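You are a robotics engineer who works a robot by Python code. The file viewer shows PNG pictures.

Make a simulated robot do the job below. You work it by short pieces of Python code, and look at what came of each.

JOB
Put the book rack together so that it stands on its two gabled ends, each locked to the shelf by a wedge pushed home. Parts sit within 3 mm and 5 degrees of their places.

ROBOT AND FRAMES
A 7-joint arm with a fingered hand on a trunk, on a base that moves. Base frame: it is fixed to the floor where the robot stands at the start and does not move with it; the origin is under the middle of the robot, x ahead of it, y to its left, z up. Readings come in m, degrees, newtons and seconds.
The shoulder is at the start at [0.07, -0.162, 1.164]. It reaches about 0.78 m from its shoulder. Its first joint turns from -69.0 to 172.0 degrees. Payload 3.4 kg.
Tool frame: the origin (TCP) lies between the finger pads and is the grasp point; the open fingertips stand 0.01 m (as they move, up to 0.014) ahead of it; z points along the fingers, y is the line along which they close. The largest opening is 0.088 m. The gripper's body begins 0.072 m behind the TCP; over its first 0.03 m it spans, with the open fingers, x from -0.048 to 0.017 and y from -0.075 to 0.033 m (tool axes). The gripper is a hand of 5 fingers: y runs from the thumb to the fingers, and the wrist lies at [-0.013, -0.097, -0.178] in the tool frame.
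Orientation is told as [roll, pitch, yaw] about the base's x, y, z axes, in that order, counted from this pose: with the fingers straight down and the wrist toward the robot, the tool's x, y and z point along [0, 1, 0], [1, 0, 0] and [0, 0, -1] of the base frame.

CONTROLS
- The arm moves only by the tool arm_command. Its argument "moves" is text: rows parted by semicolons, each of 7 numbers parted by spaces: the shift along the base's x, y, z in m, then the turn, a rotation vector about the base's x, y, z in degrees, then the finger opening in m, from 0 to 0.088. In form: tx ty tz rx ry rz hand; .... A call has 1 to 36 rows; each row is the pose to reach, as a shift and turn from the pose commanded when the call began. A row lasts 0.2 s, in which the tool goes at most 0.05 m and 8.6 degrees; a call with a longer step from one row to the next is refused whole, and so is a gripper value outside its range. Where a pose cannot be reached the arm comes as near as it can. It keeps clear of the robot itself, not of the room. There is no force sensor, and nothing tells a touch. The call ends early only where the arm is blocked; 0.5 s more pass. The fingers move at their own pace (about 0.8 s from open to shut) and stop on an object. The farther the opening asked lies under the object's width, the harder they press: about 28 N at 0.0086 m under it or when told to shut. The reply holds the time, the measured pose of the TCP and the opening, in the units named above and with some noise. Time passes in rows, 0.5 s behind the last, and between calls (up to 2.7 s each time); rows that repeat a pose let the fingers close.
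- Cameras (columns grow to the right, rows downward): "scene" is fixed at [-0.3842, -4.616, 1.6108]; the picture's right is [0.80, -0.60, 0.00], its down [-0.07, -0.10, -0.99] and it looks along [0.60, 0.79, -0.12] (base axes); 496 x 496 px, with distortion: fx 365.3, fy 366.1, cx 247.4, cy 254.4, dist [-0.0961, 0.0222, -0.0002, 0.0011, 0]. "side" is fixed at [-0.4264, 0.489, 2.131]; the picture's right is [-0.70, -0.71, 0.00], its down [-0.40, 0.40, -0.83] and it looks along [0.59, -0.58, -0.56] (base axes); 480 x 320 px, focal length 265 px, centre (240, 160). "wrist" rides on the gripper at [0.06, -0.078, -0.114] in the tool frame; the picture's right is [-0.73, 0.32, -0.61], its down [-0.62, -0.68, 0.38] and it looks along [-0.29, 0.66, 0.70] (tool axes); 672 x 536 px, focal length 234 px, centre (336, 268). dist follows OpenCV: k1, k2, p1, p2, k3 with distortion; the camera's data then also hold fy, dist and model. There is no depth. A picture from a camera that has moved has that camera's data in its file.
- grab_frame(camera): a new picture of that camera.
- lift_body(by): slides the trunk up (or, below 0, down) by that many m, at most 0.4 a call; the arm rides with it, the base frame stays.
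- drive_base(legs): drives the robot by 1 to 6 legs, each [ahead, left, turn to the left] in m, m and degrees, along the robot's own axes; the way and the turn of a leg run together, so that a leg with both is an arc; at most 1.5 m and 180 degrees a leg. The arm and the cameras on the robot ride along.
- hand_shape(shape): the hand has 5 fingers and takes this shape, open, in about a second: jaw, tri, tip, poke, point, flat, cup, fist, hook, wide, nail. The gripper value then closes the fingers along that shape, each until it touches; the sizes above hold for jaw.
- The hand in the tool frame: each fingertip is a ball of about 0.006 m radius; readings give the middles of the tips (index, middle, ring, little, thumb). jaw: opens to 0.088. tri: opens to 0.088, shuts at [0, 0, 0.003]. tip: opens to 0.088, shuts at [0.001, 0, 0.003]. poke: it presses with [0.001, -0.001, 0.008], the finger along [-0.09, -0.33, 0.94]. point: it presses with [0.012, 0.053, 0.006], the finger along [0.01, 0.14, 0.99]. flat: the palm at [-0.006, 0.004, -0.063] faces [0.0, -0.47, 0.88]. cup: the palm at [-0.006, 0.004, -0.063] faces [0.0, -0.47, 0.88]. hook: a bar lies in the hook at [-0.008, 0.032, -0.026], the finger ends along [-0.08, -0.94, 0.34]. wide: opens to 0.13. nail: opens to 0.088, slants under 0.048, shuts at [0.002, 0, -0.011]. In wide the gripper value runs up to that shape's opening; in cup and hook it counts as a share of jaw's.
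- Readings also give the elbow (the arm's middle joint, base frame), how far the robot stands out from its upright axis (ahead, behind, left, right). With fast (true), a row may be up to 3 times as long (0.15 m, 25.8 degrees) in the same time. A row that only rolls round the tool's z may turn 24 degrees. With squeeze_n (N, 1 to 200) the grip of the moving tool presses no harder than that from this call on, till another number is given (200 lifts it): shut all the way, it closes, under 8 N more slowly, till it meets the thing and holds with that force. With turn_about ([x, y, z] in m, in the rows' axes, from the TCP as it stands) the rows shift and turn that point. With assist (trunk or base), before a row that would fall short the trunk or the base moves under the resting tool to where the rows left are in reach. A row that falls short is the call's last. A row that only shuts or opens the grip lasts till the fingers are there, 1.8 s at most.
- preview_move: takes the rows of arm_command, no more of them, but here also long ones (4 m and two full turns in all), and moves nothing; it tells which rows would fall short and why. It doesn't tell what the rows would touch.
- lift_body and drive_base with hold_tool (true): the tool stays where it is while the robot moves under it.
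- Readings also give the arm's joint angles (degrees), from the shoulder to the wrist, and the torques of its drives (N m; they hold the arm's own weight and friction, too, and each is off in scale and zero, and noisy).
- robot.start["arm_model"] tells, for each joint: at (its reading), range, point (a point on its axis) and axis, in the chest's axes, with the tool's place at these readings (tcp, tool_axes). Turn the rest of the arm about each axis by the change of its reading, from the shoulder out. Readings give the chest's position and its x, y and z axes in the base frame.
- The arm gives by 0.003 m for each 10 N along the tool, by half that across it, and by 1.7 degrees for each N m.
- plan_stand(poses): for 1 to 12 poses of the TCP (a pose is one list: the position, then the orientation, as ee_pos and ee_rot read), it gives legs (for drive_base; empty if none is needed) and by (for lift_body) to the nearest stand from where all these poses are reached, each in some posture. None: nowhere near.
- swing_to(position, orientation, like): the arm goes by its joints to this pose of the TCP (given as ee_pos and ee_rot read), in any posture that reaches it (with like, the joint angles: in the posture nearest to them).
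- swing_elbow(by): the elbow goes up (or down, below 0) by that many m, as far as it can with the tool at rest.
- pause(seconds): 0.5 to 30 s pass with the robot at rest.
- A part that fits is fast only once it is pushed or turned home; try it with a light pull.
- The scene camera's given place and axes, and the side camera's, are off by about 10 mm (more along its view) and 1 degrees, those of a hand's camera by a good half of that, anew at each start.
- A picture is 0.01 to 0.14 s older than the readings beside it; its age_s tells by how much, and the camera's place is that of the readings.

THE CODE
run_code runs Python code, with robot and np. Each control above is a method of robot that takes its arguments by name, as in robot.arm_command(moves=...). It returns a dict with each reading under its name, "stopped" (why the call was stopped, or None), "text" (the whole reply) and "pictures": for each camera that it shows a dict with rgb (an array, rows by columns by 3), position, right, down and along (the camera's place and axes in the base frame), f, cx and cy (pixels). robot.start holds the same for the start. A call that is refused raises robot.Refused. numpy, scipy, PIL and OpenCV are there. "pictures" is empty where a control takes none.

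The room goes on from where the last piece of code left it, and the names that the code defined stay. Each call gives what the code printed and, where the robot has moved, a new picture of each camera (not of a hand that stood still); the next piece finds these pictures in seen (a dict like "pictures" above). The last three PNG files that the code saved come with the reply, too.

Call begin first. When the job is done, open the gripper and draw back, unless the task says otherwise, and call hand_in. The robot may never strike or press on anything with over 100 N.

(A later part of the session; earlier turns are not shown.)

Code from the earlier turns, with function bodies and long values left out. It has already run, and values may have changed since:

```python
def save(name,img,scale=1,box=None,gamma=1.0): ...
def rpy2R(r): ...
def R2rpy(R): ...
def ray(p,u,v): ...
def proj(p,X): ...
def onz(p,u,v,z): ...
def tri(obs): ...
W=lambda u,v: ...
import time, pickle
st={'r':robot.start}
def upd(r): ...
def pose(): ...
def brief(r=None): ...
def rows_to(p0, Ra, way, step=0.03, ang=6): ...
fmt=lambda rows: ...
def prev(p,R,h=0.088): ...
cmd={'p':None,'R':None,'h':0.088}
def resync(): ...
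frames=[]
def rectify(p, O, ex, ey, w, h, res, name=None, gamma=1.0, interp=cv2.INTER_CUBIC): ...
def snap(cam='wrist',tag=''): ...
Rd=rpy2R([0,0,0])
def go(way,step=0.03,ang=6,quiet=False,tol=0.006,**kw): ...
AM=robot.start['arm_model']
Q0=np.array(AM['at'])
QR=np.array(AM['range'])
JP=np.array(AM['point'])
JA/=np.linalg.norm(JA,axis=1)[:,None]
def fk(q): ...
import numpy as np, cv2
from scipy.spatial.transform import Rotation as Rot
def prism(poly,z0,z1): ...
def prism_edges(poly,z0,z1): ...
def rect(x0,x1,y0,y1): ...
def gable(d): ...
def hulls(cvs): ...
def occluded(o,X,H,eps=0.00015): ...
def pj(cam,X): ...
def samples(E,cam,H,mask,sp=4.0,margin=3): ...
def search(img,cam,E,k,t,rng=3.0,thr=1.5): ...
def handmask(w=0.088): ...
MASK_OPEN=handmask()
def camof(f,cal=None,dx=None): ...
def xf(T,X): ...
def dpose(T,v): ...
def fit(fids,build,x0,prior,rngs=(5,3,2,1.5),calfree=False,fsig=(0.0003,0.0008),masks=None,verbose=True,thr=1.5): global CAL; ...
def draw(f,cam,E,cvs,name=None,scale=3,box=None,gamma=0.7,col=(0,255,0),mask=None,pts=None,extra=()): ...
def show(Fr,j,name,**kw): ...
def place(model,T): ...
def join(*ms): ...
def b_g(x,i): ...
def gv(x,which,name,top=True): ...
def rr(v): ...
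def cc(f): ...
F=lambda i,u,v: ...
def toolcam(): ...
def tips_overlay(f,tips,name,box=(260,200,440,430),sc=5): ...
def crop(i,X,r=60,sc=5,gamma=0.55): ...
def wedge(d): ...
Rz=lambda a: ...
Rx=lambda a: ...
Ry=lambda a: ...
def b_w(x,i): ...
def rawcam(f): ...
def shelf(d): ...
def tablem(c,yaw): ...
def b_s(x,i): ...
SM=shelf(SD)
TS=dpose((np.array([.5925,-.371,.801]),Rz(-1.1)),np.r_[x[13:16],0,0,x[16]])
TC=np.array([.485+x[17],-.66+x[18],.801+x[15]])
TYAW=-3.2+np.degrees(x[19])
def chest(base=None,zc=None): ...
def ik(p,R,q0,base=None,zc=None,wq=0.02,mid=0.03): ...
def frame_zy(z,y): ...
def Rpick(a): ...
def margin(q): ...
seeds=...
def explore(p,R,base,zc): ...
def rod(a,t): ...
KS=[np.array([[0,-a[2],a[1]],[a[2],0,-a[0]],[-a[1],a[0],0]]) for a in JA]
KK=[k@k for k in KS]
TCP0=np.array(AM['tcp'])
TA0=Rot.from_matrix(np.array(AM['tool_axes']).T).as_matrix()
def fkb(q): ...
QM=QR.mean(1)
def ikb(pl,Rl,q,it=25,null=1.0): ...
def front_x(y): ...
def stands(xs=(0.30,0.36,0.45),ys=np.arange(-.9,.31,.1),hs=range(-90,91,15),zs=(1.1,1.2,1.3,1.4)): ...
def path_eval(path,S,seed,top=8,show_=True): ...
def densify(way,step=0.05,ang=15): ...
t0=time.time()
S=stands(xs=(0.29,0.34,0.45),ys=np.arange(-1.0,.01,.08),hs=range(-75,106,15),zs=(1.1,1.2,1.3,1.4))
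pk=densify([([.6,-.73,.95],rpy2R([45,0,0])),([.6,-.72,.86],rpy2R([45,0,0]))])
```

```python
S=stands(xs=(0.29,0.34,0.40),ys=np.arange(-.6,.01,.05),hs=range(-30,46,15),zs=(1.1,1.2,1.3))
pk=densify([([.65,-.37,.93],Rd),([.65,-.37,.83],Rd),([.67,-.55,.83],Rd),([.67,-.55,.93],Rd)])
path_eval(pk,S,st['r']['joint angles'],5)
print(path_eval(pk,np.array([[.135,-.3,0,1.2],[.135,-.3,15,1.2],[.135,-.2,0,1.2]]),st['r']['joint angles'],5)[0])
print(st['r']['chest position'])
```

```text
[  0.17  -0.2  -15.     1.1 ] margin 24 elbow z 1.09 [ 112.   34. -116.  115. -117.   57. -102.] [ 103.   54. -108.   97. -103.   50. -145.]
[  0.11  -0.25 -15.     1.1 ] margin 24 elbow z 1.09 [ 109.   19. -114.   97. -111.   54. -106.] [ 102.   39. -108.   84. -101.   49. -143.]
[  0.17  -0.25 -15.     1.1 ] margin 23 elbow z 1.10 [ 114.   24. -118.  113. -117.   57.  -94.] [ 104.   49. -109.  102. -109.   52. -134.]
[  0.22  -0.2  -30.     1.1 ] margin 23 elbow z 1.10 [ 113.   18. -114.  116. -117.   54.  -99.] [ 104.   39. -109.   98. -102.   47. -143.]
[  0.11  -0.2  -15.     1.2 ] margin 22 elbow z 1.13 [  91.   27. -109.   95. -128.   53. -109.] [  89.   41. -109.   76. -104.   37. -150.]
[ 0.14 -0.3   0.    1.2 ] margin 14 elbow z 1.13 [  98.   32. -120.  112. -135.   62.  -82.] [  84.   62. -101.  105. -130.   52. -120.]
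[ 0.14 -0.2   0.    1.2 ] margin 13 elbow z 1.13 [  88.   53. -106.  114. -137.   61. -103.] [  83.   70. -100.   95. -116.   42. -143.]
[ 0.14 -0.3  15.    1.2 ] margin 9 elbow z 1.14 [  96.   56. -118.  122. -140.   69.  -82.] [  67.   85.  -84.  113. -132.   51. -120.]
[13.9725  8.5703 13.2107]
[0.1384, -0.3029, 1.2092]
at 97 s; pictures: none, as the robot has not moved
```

```python
def drive_to(x,y,h,hold=False):
    b=st['r']['robot x, y, heading'];d=Rz(b[2]).T@np.array([x-b[0],y-b[1],0]);dh=h-b[2]
    legs=[]
    if np.linalg.norm(d)>0.003: legs.append([float(d[0]),float(d[1]),0])
    if abs(dh)>0.5: legs.append([0,0,float(dh)])
    if legs:
        r=upd(robot.drive_base(legs=legs,**({'hold_tool':True} if hold else {})));resync();brief();extra(r);return r
def extra(r):
    l=[l for l in r['text'].split('\n') if l.split(':')[0] not in robot.start and not l.startswith('joints allow')]
    if l: print('NOTE',l)
def trunk_to(z,hold=False):
    by=z-st['r']['chest position'][2]
    r=upd(robot.lift_body(by=float(by),**({'hold_tool':True} if hold else {})));resync();brief();extra(r);return r
go([([0.65,-0.48,1.0],Rd,0.045)])
drive_to(0.12,-0.23,-10)
go([([0.65,-0.40,0.93],Rd,0.045)])
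trunk_to(1.14,hold=True)
a=snap()['i']
go([([0.65,-0.371,0.88],rpy2R([0,0,-1]),0.045)]);b=snap()['i']
def bodymask():
    m=np.zeros((536,672),np.uint8)
    cv2.fillPoly(m,[np.array([(322,292),(335,270),(355,248),(400,220),(425,220),(470,237),(555,270),(620,250),(672,238),(672,536),(520,536),(495,490),(478,440),(478,415),(440,380),(420,345),(375,368),(345,380),(322,380),(297,365),(298,345),(308,325),(340,322),(335,312)])],1)
    return cv2.dilate(m,np.ones((5,5)))>0
MASK_C=bodymask()
def fit_shelf_flat(fids,T0,rngs=(6,3,2,1.5),**kw):
    def b(x,i): return place(SM,dpose(T0,np.r_[x[:3],0,0,x[3]]))
    Fr=fit(fids,b,np.zeros(4),[.02,.02,.002,.1],rngs=rngs,fsig=(.0005,.001),**kw)
    T=dpose(T0,np.r_[Fr['x'][:3],0,0,Fr['x'][3]]);print('shelf',T[0],'yaw %.2f'%np.degrees(np.arctan2(T[1][1,0],T[1][0,0])),Fr['sd']*1000)
    return T,Fr
for i in(a,b): frames[i]['mask']=MASK_C
TS,Fr=fit_shelf_flat([a,b],TS);show(Fr,1,'a.png');
```

```text
pos [0.6516, -0.4799, 0.9993] rot [0.0, 0.0, 0.1] w 0.0436 err mm [ 1.6  0.1 -0.7] deg [-0.   0.   0.1] q [64.7, 53.3, -64.5, 117.0, -132.7, 81.1, -121.7] tau [9.75, 2.83, 5.47, 1.46, -0.29, -0.26, 0.03]
t 100.0 pos [0.5999, -0.4884, 1.0004] rot [0.1, -0.1, -9.3] w 0.0436 stopped None 
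  q [64.6, 53.3, -64.4, 117.1, -132.8, 81.1, -121.7] tau [10.48, 2.61, 5.12, 1.11, -0.35, -0.29, 0.02] elbow [0.3141, -0.6649, 1.1354] base [0.1242, -0.2269, -9.8]
pos [0.6495, -0.4003, 0.9298] rot [-0.2, 0.2, 0.2] w 0.0436 err mm [-0.5 -0.3 -0.2] deg [-0.2  0.2  0.2] q [69.3, 37.8, -81.9, 103.0, -138.6, 68.9, -119.6] tau [12.28, 1.2, 5.26, 1.34, -0.27, -0.33, 0.0]
t 103.4 pos [0.6495, -0.401, 0.9302] rot [-0.2, 0.2, 0.2] w 0.0436 stopped None 
  q [76.7, 38.7, -78.8, 106.2, -130.3, 75.4, -121.5] tau [11.72, 1.13, 5.2, 0.68, -0.44, -0.34, 0.08] elbow [0.383, -0.6084, 1.0866] base [0.1242, -0.2269, -9.8]
pos [0.6505, -0.3708, 0.8809] rot [0.3, -0.1, -1.2] w 0.0436 err mm [0.5 0.2 0.9] deg [ 0.3 -0.1 -0.2] q [76.5, 34.1, -88.7, 104.1, -136.6, 70.5, -111.0] tau [12.3, 1.04, 5.55, 1.32, -0.36, -0.22, 0.01]
fit n [420, 385] mad px [0.17, 0.2]
shelf [ 0.5916 -0.3706  0.8001] yaw -0.83 [0.3878 0.3995 0.3547 0.7624]
at 104 s; pictures: scene, wrist, side, a.png
```

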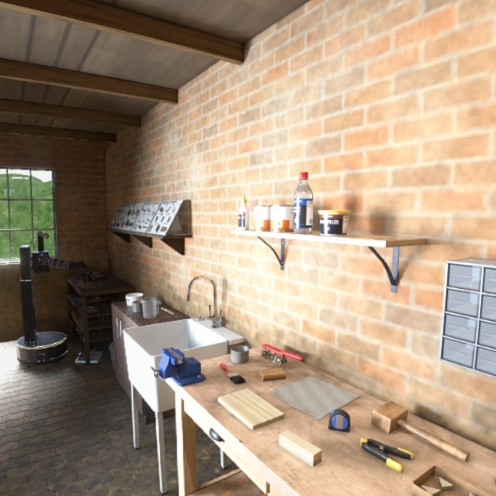

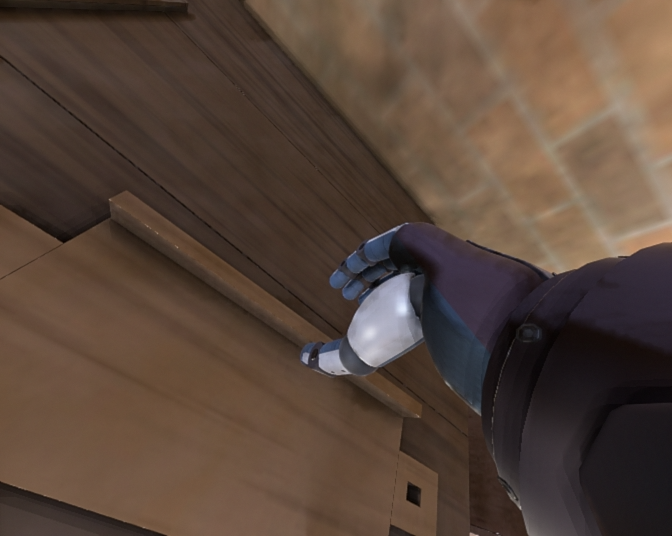

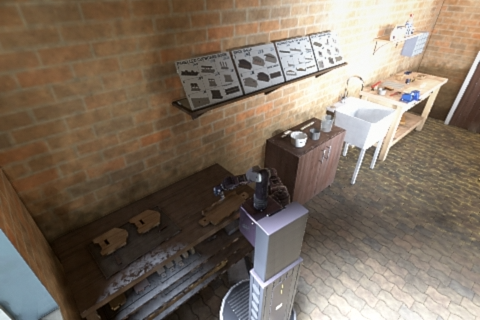

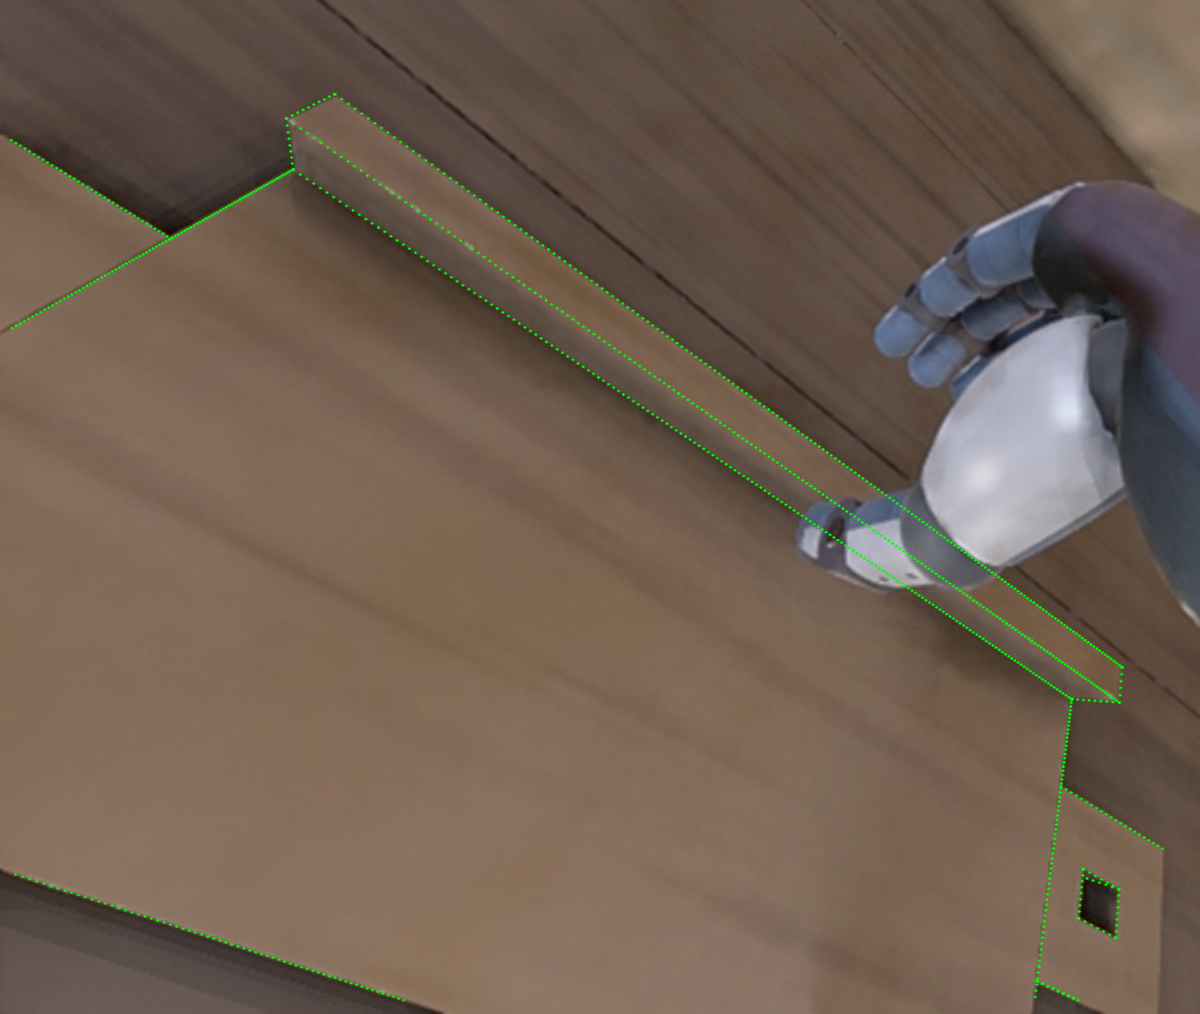

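```python
def yawof(T): return np.degrees(np.arctan2(T[1][1,0],T[1][0,0]))
def tool(f=None):
    if f is None: return pose()
    if isinstance(f,int): f=frames[f]
    o,C,_=camof(f);ot,Ct,_=toolcam();R=C@Ct.T;return o-R@ot,R
def mul(A,B): return (A[0]+A[1]@B[0],A[1]@B[1])
def inv(A): return (-A[1].T@A[0],A[1].T)
def snapc(tag=''):
    p=snap(tag=tag);p['mask']=MASK_C if p['w']<0.06 else MASK_OPEN;return p['i']
g=xf(TS,np.array([0.059,-0.02,0.031]));Rr=rpy2R([0,0,yawof(TS)])
go([(g+[0,0,0.03],Rr,0.045),(g,Rr,0.045)],step=0.01)
r=go([(g,Rr,0.0,5)]);print(r['fingertips'])
a=snapc();TS,Fr=fit_shelf_flat([a],TS);rel=mul(inv(tool(a)),TS)
r=go([(g+[0.005,-0.05,0],Rr,0.0)],step=0.006);print(r['fingertips'])
a=snapc();T=mul(tool(a),rel);TS,Fr=fit_shelf_flat([a],(np.r_[T[0][:2],0.8],Rz(yawof(T))),rngs=(12,6,3,2,1.5));show(Fr,0,'a.png');
```

```text
pos [0.6496, -0.3907, 0.8318] rot [0.3, 0.0, -1.2] w 0.0436 err mm [-0.8  0.8  0.7] deg [ 0.3 -0.  -0.4] q [71.4, 35.9, -90.7, 100.5, -141.5, 63.8, -111.8] tau [11.87, 0.38, 5.28, 1.39, -0.42, -0.17, 0.06]
pos [0.6497, -0.3907, 0.8318] rot [0.2, 0.1, -0.6] w 0.0033 err mm [-0.7  0.8  0.7] deg [0.2 0.1 0.2] q [71.5, 36.0, -90.8, 100.4, -141.1, 63.3, -112.6] tau [11.16, 1.9, 4.71, 0.93, -0.14, 0.15, 0.24]
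[[0.0039, 0.0083, 0.0028], [-0.0079, 0.0084, 0.0035], [-0.0231, 0.0083, 0.0004], [-0.0358, 0.0066, -0.0089], [0.0, -0.0101, 0.0019]]
fit n [403] mad px [0.19]
shelf [ 0.5909 -0.3696  0.8005] yaw -1.16 [0.5254 0.5802 0.4983 1.1765]
pos [0.656, -0.4403, 0.8303] rot [0.4, 0.1, -1.1] w 0.0034 err mm [ 0.6  1.2 -0.8] deg [ 0.4  0.1 -0.3] q [71.9, 41.8, -90.7, 98.3, -137.9, 57.6, -118.3] tau [12.21, 2.78, 4.97, -0.09, -0.64, 0.16, -0.05]
[[0.0062, 0.0087, 0.0035], [-0.008, 0.0076, 0.0043], [-0.0228, 0.0062, 0.0], [-0.0355, 0.0043, -0.0114], [0.0021, -0.0099, 0.0023]]
fit n [295] mad px [0.64]
shelf [ 0.5967 -0.4113  0.7979] yaw -3.28 [0.5378 0.6047 0.508  1.4472]
at 111 s; pictures: scene, wrist, side, a.png
```

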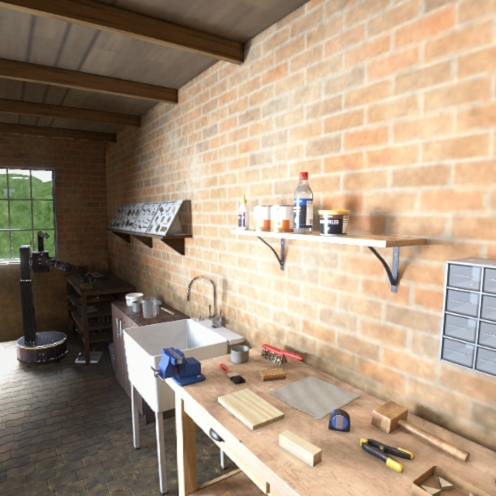

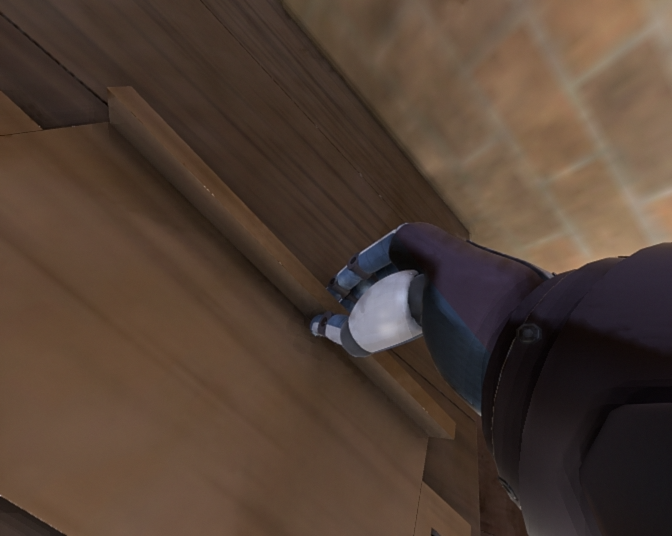

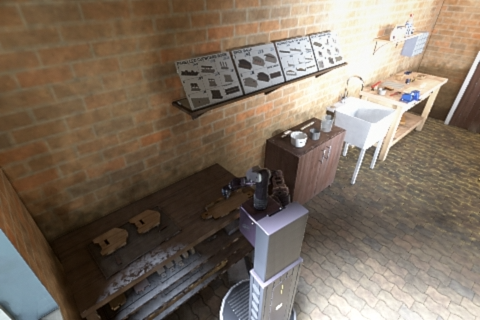

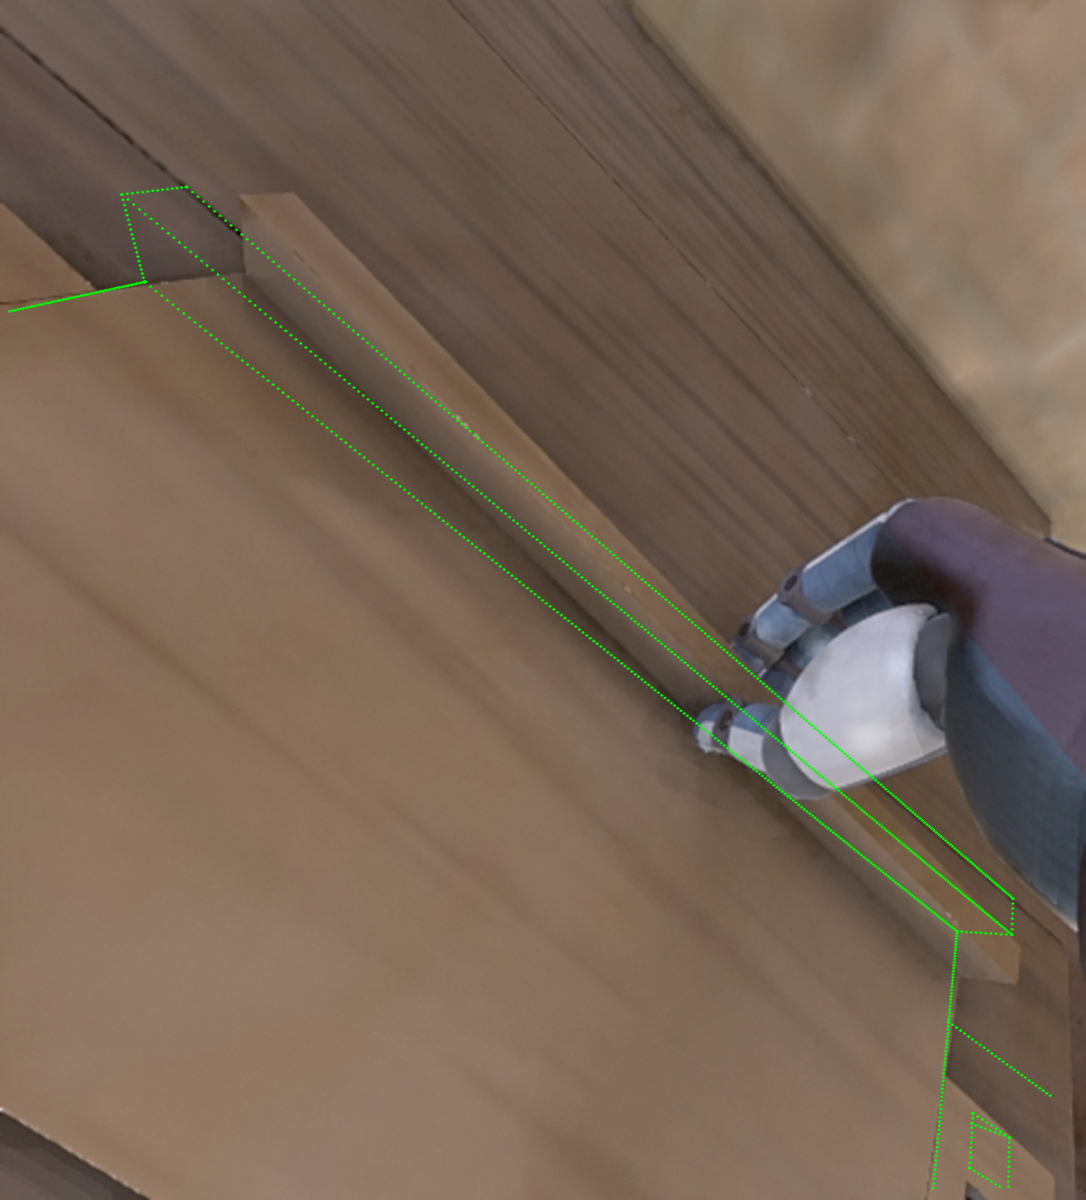

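```python
def gradmaps(f,sig):
    key=('g',sig)
    if key not in f:
        a=np.log(f['rgb'].astype(np.float32)+12);a=cv2.GaussianBlur(a,(0,0),0.9)
        gx=cv2.Sobel(a,cv2.CV_32F,1,0)/8;gy=cv2.Sobel(a,cv2.CV_32F,0,1)/8
        out=[]
        for k in range(12):
            t=k*np.pi/12;d=np.linalg.norm(gx*np.cos(t)+gy*np.sin(t),axis=2);dp=np.linalg.norm(-gx*np.sin(t)+gy*np.cos(t),axis=2)
            m=np.tanh(np.maximum(d-1.5*dp,0)/0.05);m[f.get('mask',MASK_OPEN)]=0.0
            if sig>0: m=cv2.GaussianBlur(cv2.dilate(m,np.ones((int(sig)|1,)*2)),(0,0),sig/2)
            out.append(m)
        f[key]=np.array(out)
    return f[key]
def coarse(fids,model,T0,sig,pivot=None,others=None,N=1500,seed=0,sched=(9,9,7,5,5,3,3,1,1)):
    # sig: 6 sigmas in the model frame axes about pivot (model coords)
    rng=np.random.default_rng(seed);pivot=np.zeros(3) if pivot is None else np.array(pivot,float);sig=np.array(sig,float)
    def toT(v):
        R=Rot.from_rotvec(v[3:]).as_matrix();return mul(T0,(v[:3]+pivot-R@pivot,R))
    V=rng.normal(size=(N,6))*sig;V[0]=0;best=np.zeros(6)
    for it,sg in enumerate(sched):
        sc=-0.004*((V/np.maximum(sig,1e-9))**2).sum(1);Rv=Rot.from_rotvec(V[:,3:]).as_matrix()
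        for i in fids:
            f=frames[i];cam=camof(f);m=place(model,toT(best));H=hulls(m[1]+(others or []))
            k,t=samples(m[0],cam,H,f.get('mask',MASK_OPEN),sp=7,margin=2)
            E=model[0];X=E[k,0]+(E[k,1]-E[k,0])*t[:,None];d=E[k,1]-E[k,0];d/=np.linalg.norm(d,axis=1)[:,None]
            def W_(X): return ((X-pivot)@Rv.transpose(0,2,1)+pivot+V[:,None,:3])@T0[1].T+T0[0]
            uv=pj(cam,W_(X))[0];tg=pj(cam,W_(X+d*1e-3))[0]-uv
            b=np.round((np.arctan2(tg[...,1],tg[...,0])+np.pi/2)/(np.pi/12)).astype(int)%12
            u=uv[...,0].astype(int);v=uv[...,1].astype(int);ok=(u>=0)&(u<672)&(v>=0)&(v<536)
            sc+=np.where(ok,gradmaps(f,sg)[b,v.clip(0,535),u.clip(0,671)],0.1).mean(1)/len(fids)
        o=np.argsort(-sc)[:max(20,N//25)];best=V[o[0]].copy();bs=sc[o[0]];el=V[o]
        Cv=np.cov(el.T)*0.35+np.diag((sig*0.01)**2)+1e-14*np.eye(6)
        V=el[rng.integers(0,len(el),N)]+rng.multivariate_normal(np.zeros(6),Cv,N);V[:len(el)]=el
    print('coarse',np.round(best[:3]*1000,1),np.round(np.degrees(best[3:]),1),'score %.2f'%bs)
    return toT(best)
def find_shelf_flat(fids,T0,s=0.015,a=0.12):
    T=coarse(fids,SM,(np.r_[T0[0][:2],0.8],Rz(yawof(T0))),[s,s,0,0,0,a]);return fit_shelf_flat(fids,T,rngs=(4,2,1.5))
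TS,Fr=find_shelf_flat([a],TS);show(Fr,0,'a.png');
```

```text
coarse [ 3.3  4.6 -0. ] [ 0.   0.  -6.5] score 0.55
fit n [405] mad px [0.19]
shelf [ 0.5994 -0.4074  0.7993] yaw -9.64 [0.5239 0.5627 0.4893 1.152 ]
at 111 s; pictures: a.png
```

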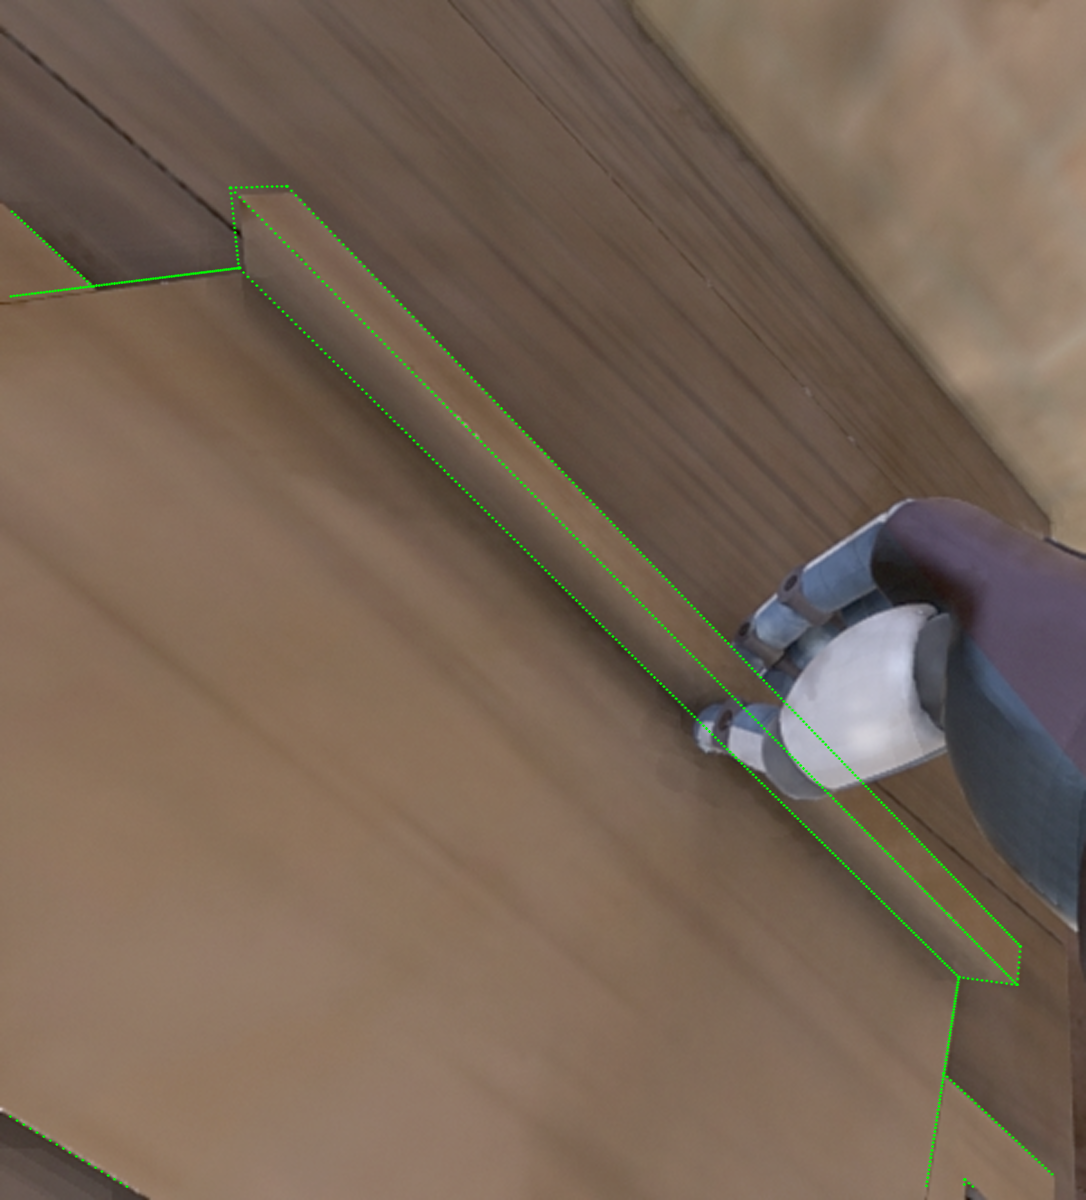

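```python
def drag(dp,dyaw,h=0.0,step=0.006):
    global TS
    rel=mul(inv(pose()),TS)
    r=go([(cmd['p']+dp,Rz(dyaw)@cmd['R'],h)],step=step,ang=1.5)
    a=snapc();TS,Fr=find_shelf_flat([a],mul(pose(),rel));return Fr
Fr=drag([0.008,-0.05,0.001],9)
print(st['r']['fingertips']);show(Fr,0,'a.png');
```

```text
pos [0.6634, -0.4912, 0.8322] rot [0.4, -0.2, 7.7] w 0.0038 err mm [0.  0.3 0.1] deg [ 0.4 -0.1 -0.5] q [74.0, 47.1, -92.3, 91.5, -125.4, 45.0, -139.2] tau [13.88, 2.28, 6.16, 1.02, -0.35, -0.57, -0.07]
coarse [5.9 8.7 0. ] [-0.  0. -8.] score 0.53
fit n [461] mad px [0.16]
shelf [ 0.6081 -0.4601  0.8005] yaw -9.42 [0.5212 0.556  0.4899 1.1173]
[[0.0055, 0.0108, 0.0025], [-0.0078, 0.0069, 0.0022], [-0.0225, 0.0036, -0.0011], [-0.0355, 0.0043, -0.0114], [0.0026, -0.0088, 0.0015]]
at 113 s; pictures: scene, wrist, side, a.png
```

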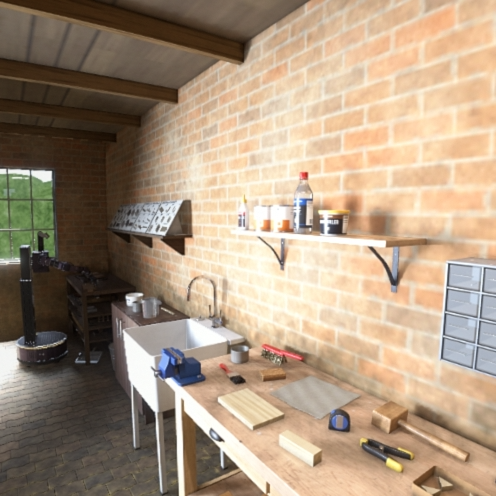

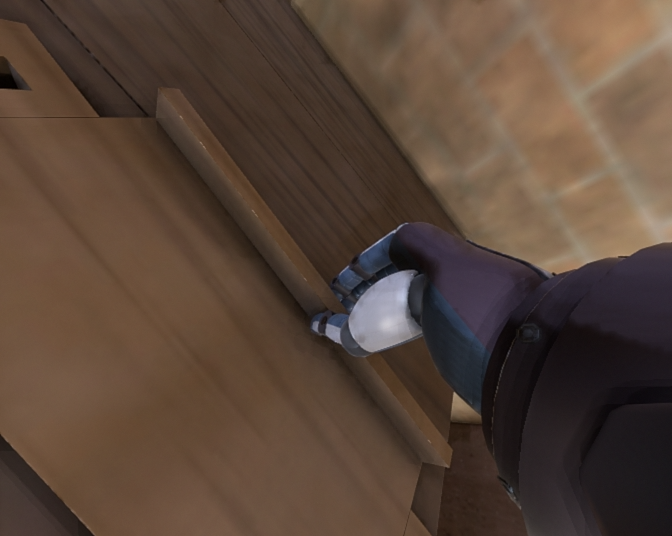

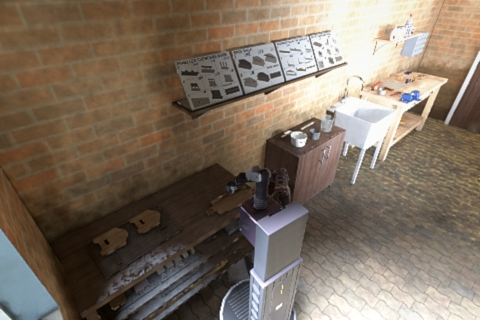

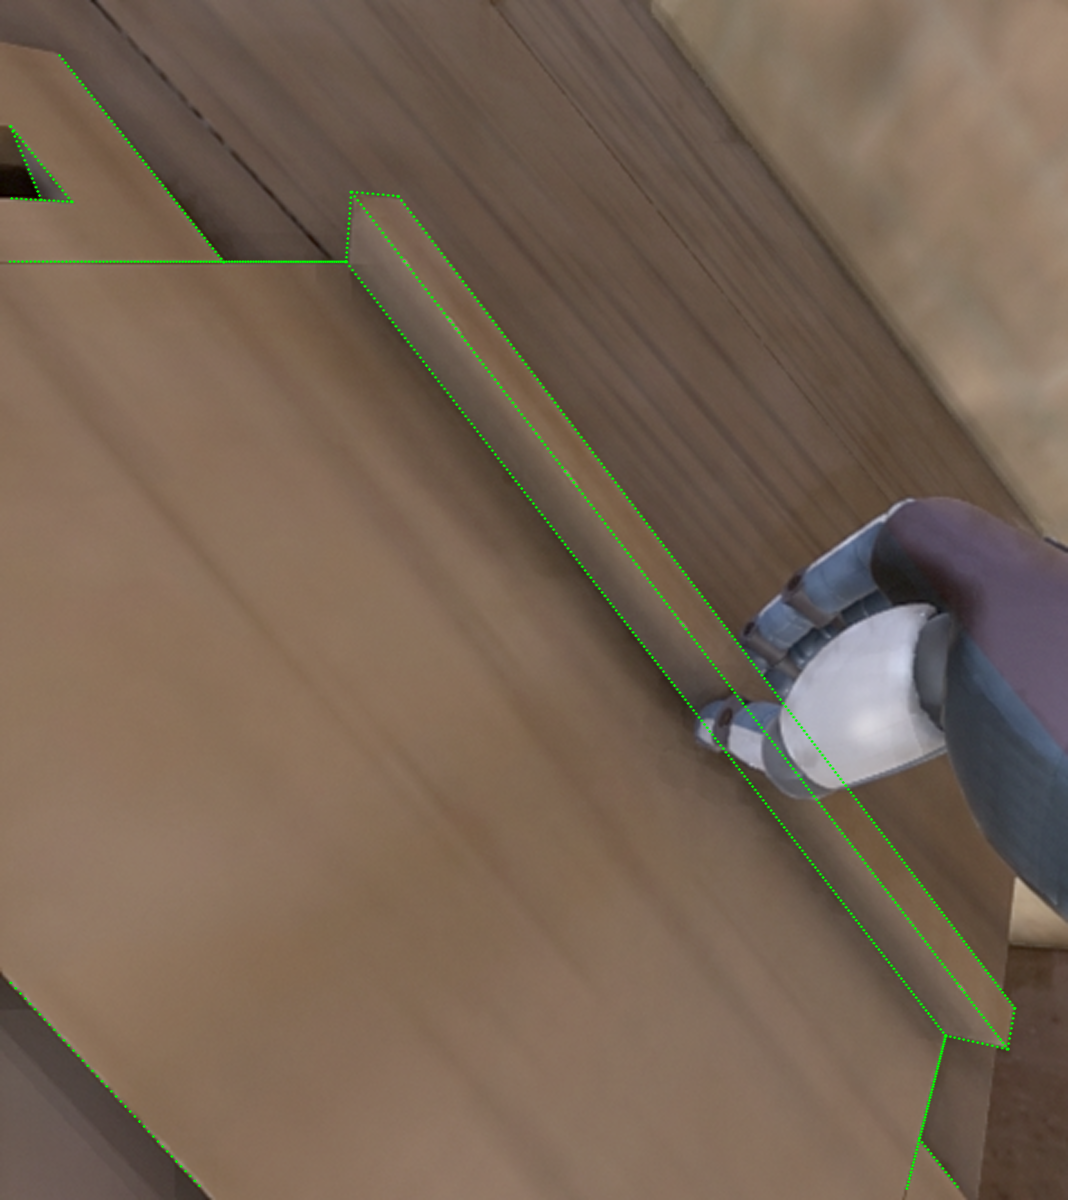

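```python
go([(cmd['p'],cmd['R'],0.045,3),(cmd['p']+[0,0,0.03],cmd['R'],0.045)],step=0.01)
g=xf(TS,np.array([0.059,-0.115,0.031]));Rr=rpy2R([0,0,yawof(TS)+2])
go([(g+[0,0,0.03],Rr,0.045)]);a=snapc();TS,Fr=find_shelf_flat([a],TS,0.004,0.03)
g=xf(TS,np.array([0.059,-0.115,0.0315]))
go([(g,Rr,0.045),(g,Rr,0.0,5)],step=0.01)
Fr=drag([0.028,-0.04,0.0005],4)
print(st['r']['fingertips']);show(Fr,0,'a.png');
```

```text
pos [0.6631, -0.4911, 0.8622] rot [0.4, -0.2, 7.9] w 0.0442 err mm [-0.3  0.4  0.1] deg [ 0.4 -0.1 -0.3] q [77.3, 48.4, -91.4, 94.0, -122.2, 48.4, -140.6] tau [12.24, 0.81, 5.52, 0.46, -0.11, -0.33, 0.01]
pos [0.6487, -0.5836, 0.8614] rot [0.2, -0.2, -7.4] w 0.0442 err mm [ 1.3 -0.4 -0.1] deg [ 0.2 -0.2  0. ] q [75.8, 56.7, -89.8, 92.5, -124.8, 49.6, -133.8] tau [11.31, 2.15, 5.69, 1.01, -0.29, -0.25, 0.09]
coarse [-0.6  1.4 -0. ] [-0.  -0.   0.7] score 0.84
fit n [465] mad px [0.16]
shelf [ 0.6079 -0.459   0.8001] yaw -8.87 [0.5373 0.5462 0.4905 1.1008]
pos [0.6473, -0.5813, 0.8319] rot [0.1, -0.2, -7.2] w 0.0042 err mm [-1.1  0.4  0.3] deg [ 0.1 -0.2  0.2] q [72.4, 55.2, -90.4, 90.0, -127.9, 46.3, -132.3] tau [10.26, 3.24, 4.29, 0.14, 0.06, 0.17, 0.21]
pos [0.6778, -0.6208, 0.8315] rot [0.0, 0.0, -3.8] w 0.0042 err mm [ 1.4  0.9 -0.6] deg [ 0.   0.  -0.4] q [73.8, 51.9, -90.5, 74.3, -112.3, 40.0, -153.6] tau [13.0, 2.52, 5.48, -0.45, -0.41, -0.49, 0.08]
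coarse [ 4.1 -6.1  0. ] [-0.  -0.  -4.8] score 0.72
fit n [378] mad px [0.12]
shelf [ 0.634  -0.509   0.7997] yaw -10.25 [0.5321 0.5701 0.4924 1.156 ]
[[0.0044, 0.0069, 0.0024], [-0.0085, 0.0055, 0.0027], [-0.0237, 0.0051, -0.0002], [-0.0357, 0.0031, -0.0108], [0.0007, -0.012, 0.002]]
at 123 s; pictures: scene, wrist, side, a.png
```

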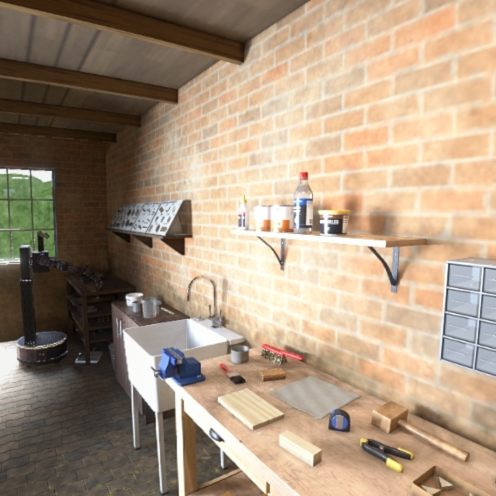

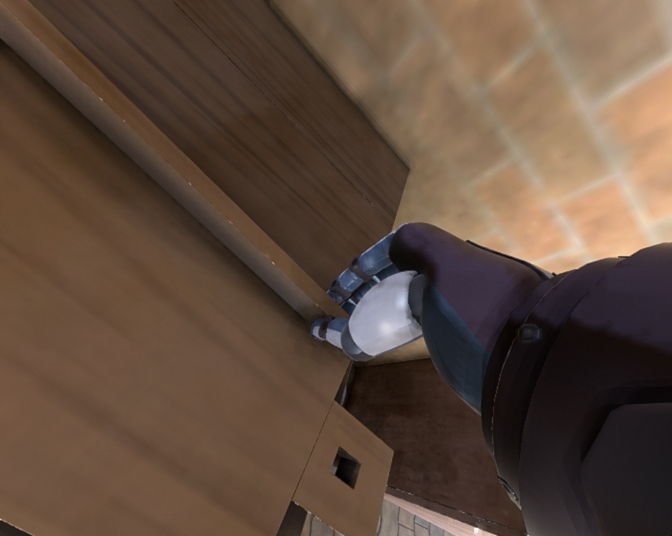

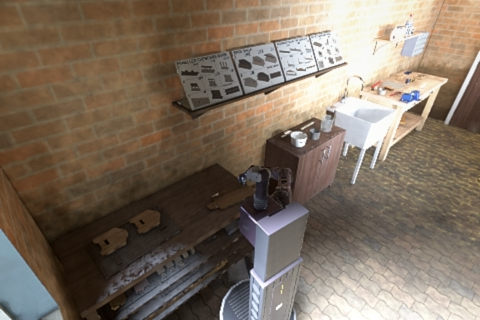

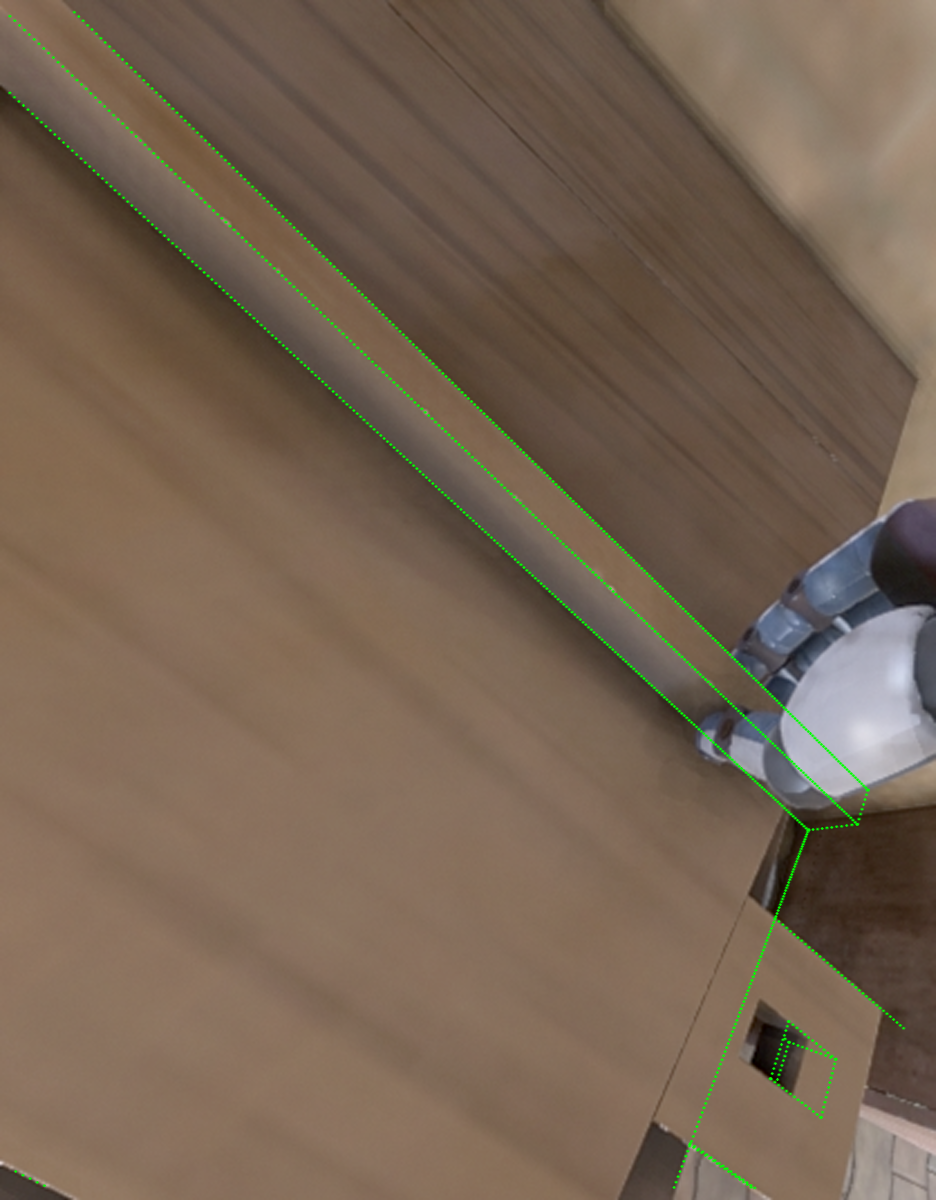

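```python
def coarse(fids,model,T0,sig,pivot=None,others=None,N=1500,seed=0,sched=(11,9,7,5,5,3,3,1,1),tries=3,quiet=False):
    pivot=np.zeros(3) if pivot is None else np.array(pivot,float);sig=np.array(sig,float)
    def toT(v):
        R=Rot.from_rotvec(v[3:]).as_matrix();return mul(T0,(v[:3]+pivot-R@pivot,R))
    res=[]
    for tr in range(tries):
        rng=np.random.default_rng(seed+tr)
        V=rng.normal(size=(N,6))*sig;V[0]=0;best=np.zeros(6)
        for it,sg in enumerate(sched):
            sc=-0.003*((V/np.maximum(sig,1e-9))**2).sum(1);Rv=Rot.from_rotvec(V[:,3:]).as_matrix()
            for i in fids:
                f=frames[i];cam=camof(f);m=place(model,toT(best));H=hulls(m[1]+(others or []))
                k,t=samples(m[0],cam,H,f.get('mask',MASK_OPEN),sp=6,margin=2)
                if len(k)==0: continue
                cnt=np.bincount(k)[k];keep=rng.random(len(k))<np.minimum(1,10/cnt);k,t=k[keep],t[keep];w=1/np.sqrt(np.bincount(k)[k]);w/=w.sum()
                E=model[0];X=E[k,0]+(E[k,1]-E[k,0])*t[:,None];d=E[k,1]-E[k,0];d/=np.linalg.norm(d,axis=1)[:,None]
                def W_(X): return ((X-pivot)@Rv.transpose(0,2,1)+pivot+V[:,None,:3])@T0[1].T+T0[0]
                uv=pj(cam,W_(X))[0];tg=pj(cam,W_(X+d*1e-3))[0]-uv
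                b=np.round((np.arctan2(tg[...,1],tg[...,0])+np.pi/2)/(np.pi/12)).astype(int)%12
                u=uv[...,0].astype(int);v=uv[...,1].astype(int);ok=(u>=0)&(u<672)&(v>=0)&(v<536)
                sc+=np.where(ok,gradmaps(f,sg)[b,v.clip(0,535),u.clip(0,671)],0.1)@w/len(fids)
            o=np.argsort(-sc)[:max(20,N//25)];best=V[o[0]].copy();bs=sc[o[0]];el=V[o]
            Cv=np.cov(el.T)*0.35+np.diag((sig*0.01)**2)+1e-14*np.eye(6)
            V=el[rng.integers(0,len(el),N)]+rng.multivariate_normal(np.zeros(6),Cv,N);V[:len(el)]=el
        res.append((bs,best))
    bs,best=max(res,key=lambda r:r[0])
    if not quiet: print('coarse',np.round(best[:3]*1000,1),np.round(np.degrees(best[3:]),1),'scores',[round(float(r[0]),2) for r in res])
    return toT(best)
def overhang(T,s=-1):
    out=[]
    for xx in(-.075,.075):
        P_=xf(T,np.array([xx,s*.15,0]));out.append(float(np.round(-((P_-TC)@Rz(TYAW))[1]*1000,1)))
    return out
TS,Fr=find_shelf_flat([Fr['fids'][0]],TS);print(overhang(TS))
Fr=drag([0.022,-0.012,-0.001],3);print(overhang(TS))
print(st['r']['fingertips']);show(Fr,0,'a.png');
```

```text
coarse [-11.6  11.4  -0. ] [-0.  -0.   3.9] scores [0.54, 0.52, 0.5]
fit n [303] mad px [0.5]
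shelf [ 0.6255 -0.4972  0.7987] yaw -6.91 [0.5747 0.5966 0.5955 1.6624]
[-25.7, -16.1]
pos [0.6976, -0.6323, 0.8327] rot [0.2, -0.1, -0.5] w 0.0043 err mm [-0.8  1.4  1.6] deg [ 0.2 -0.1 -0.1] q [73.7, 47.4, -88.8, 63.1, -101.6, 38.7, -169.3] tau [12.36, 2.7, 4.78, -0.96, -0.29, -0.68, -0.02]
coarse [7.7 0.3 0. ] [ 0.   0.  -2.4] scores [0.58, 0.64, 0.65]
fit n [318] mad px [0.55]
shelf [ 0.6454 -0.5102  0.8017] yaw -5.72 [0.5691 0.5771 0.5757 1.5313]
[-12.1, -5.6]
[[0.0044, 0.0069, 0.0024], [-0.0098, 0.0063, 0.0019], [-0.0244, 0.005, 0.0004], [-0.0357, 0.0031, -0.0108], [0.0004, -0.0126, 0.0022]]
at 125 s; pictures: scene, wrist, side, a.png
```

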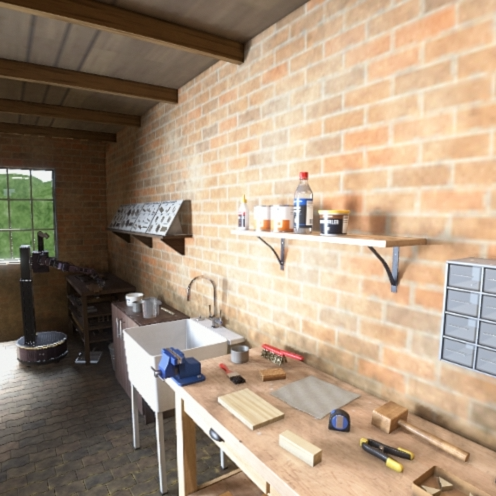

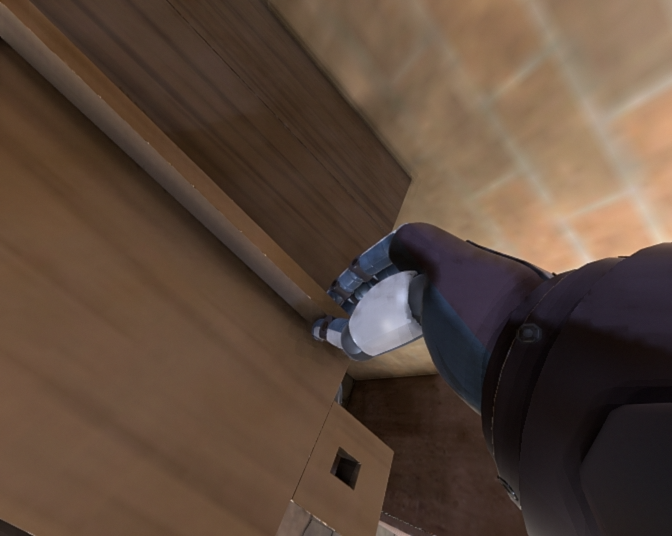

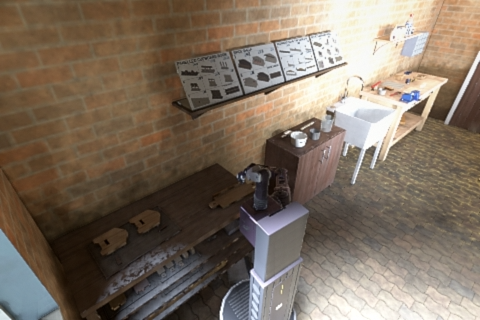

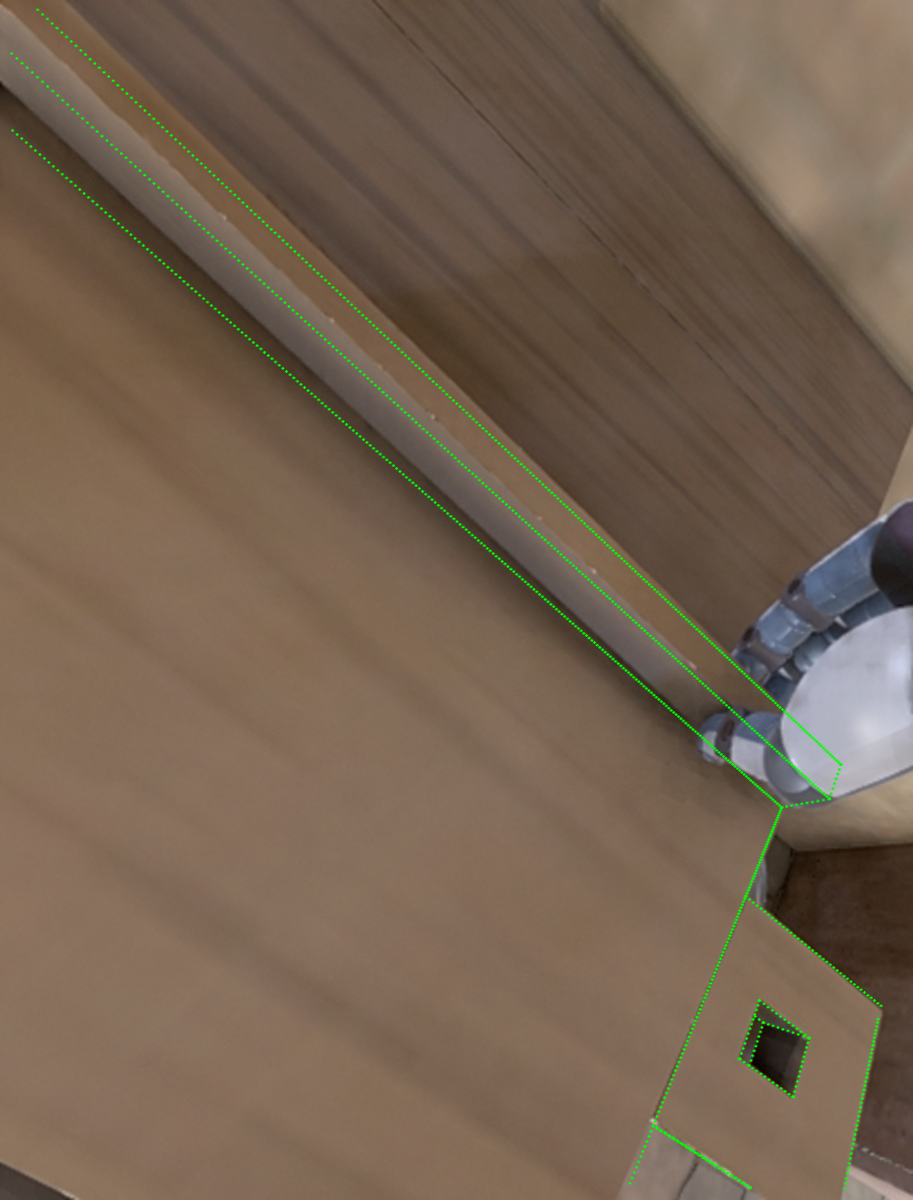

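```python
def fit6(fids,model,T0,pivot=None,sig=(.01,.1),rngs=(4,2.5,1.5),others=None,verbose=True,**kw):
    pivot=np.zeros(3) if pivot is None else np.array(pivot,float)
    def toT(v):
        R=Rot.from_rotvec(v[3:]).as_matrix();return mul(T0,(v[:3]+pivot-R@pivot,R))
    def b(x,i):
        m=place(model,toT(x));return m[0],m[1]+(others or [])
    pr=[sig[0]]*3+[sig[1]]*3 if len(sig)==2 else sig
    Fr=fit(fids,b,np.zeros(6),pr,rngs=rngs,fsig=None if len(fids)==1 else (.0005,.001),verbose=verbose,**kw)
    if verbose: print('  sd mm',np.round(Fr['sd'][:3]*1000,2),'deg',np.round(np.degrees(Fr['sd'][3:]),2))
    return toT(Fr['x']),Fr
def eul(R): return np.round(Rot.from_matrix(R).as_euler('xyz',degrees=True),2)
a=Fr['fids'][0]
T=coarse([a],SM,TS,[.003,.003,.002,.01,.04,.05],pivot=[0,-.18,0]);T,Fr=fit6([a],SM,T,pivot=[0,-.18,0]);print(T[0],eul(T[1]));show(Fr,0,'a.png')
go([(cmd['p'],cmd['R'],0.045,3),(cmd['p']+[0,0,0.035],cmd['R'],0.045)],step=0.01)
go([([0.66,-0.62,0.93],rpy2R([0,0,-15]),0.045)]);a=snapc()
TS,Fr=find_shelf_flat([a],T,0.006,0.04);print(overhang(TS));show(Fr,0,'b.png');
```

```text
coarse [-0.1 -0.2 -0. ] [-0.3  0.4 -1.7] scores [0.89, 0.84, 0.85]
fit n [461] mad px [0.15]
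  sd mm [0.09 0.13 0.19] deg [0.08 0.19 0.05]
[ 0.6507 -0.5105  0.8005] [-0.57  0.78 -7.54]
pos [0.6985, -0.6343, 0.8673] rot [0.2, -0.1, -0.6] w 0.0447 err mm [ 0.1 -0.6  1.2] deg [ 0.2 -0.1 -0.2] q [77.3, 49.3, -88.1, 66.5, -101.8, 43.0, -168.0] tau [12.68, 1.83, 4.94, 0.35, 0.08, -0.41, 0.01]
pos [0.66, -0.6202, 0.9309] rot [0.1, -0.5, -15.1] w 0.0447 err mm [ 0.  -0.2  0.9] deg [-0.  -0.5 -0.1] q [86.0, 57.7, -91.1, 89.1, -117.9, 56.8, -134.2] tau [11.67, 0.15, 5.69, -0.1, -0.17, -0.28, 0.0]
coarse [ 0.2 -0.9  0. ] [0.  0.  0.6] scores [0.85, 0.78, 0.8]
fit n [435] mad px [0.11]
shelf [ 0.6505 -0.5118  0.8002] yaw -7.04 [0.5578 0.6014 0.5041 1.1187]
[-12.7, -2.7]
at 128 s; pictures: scene, wrist, side, a.png, b.png
```

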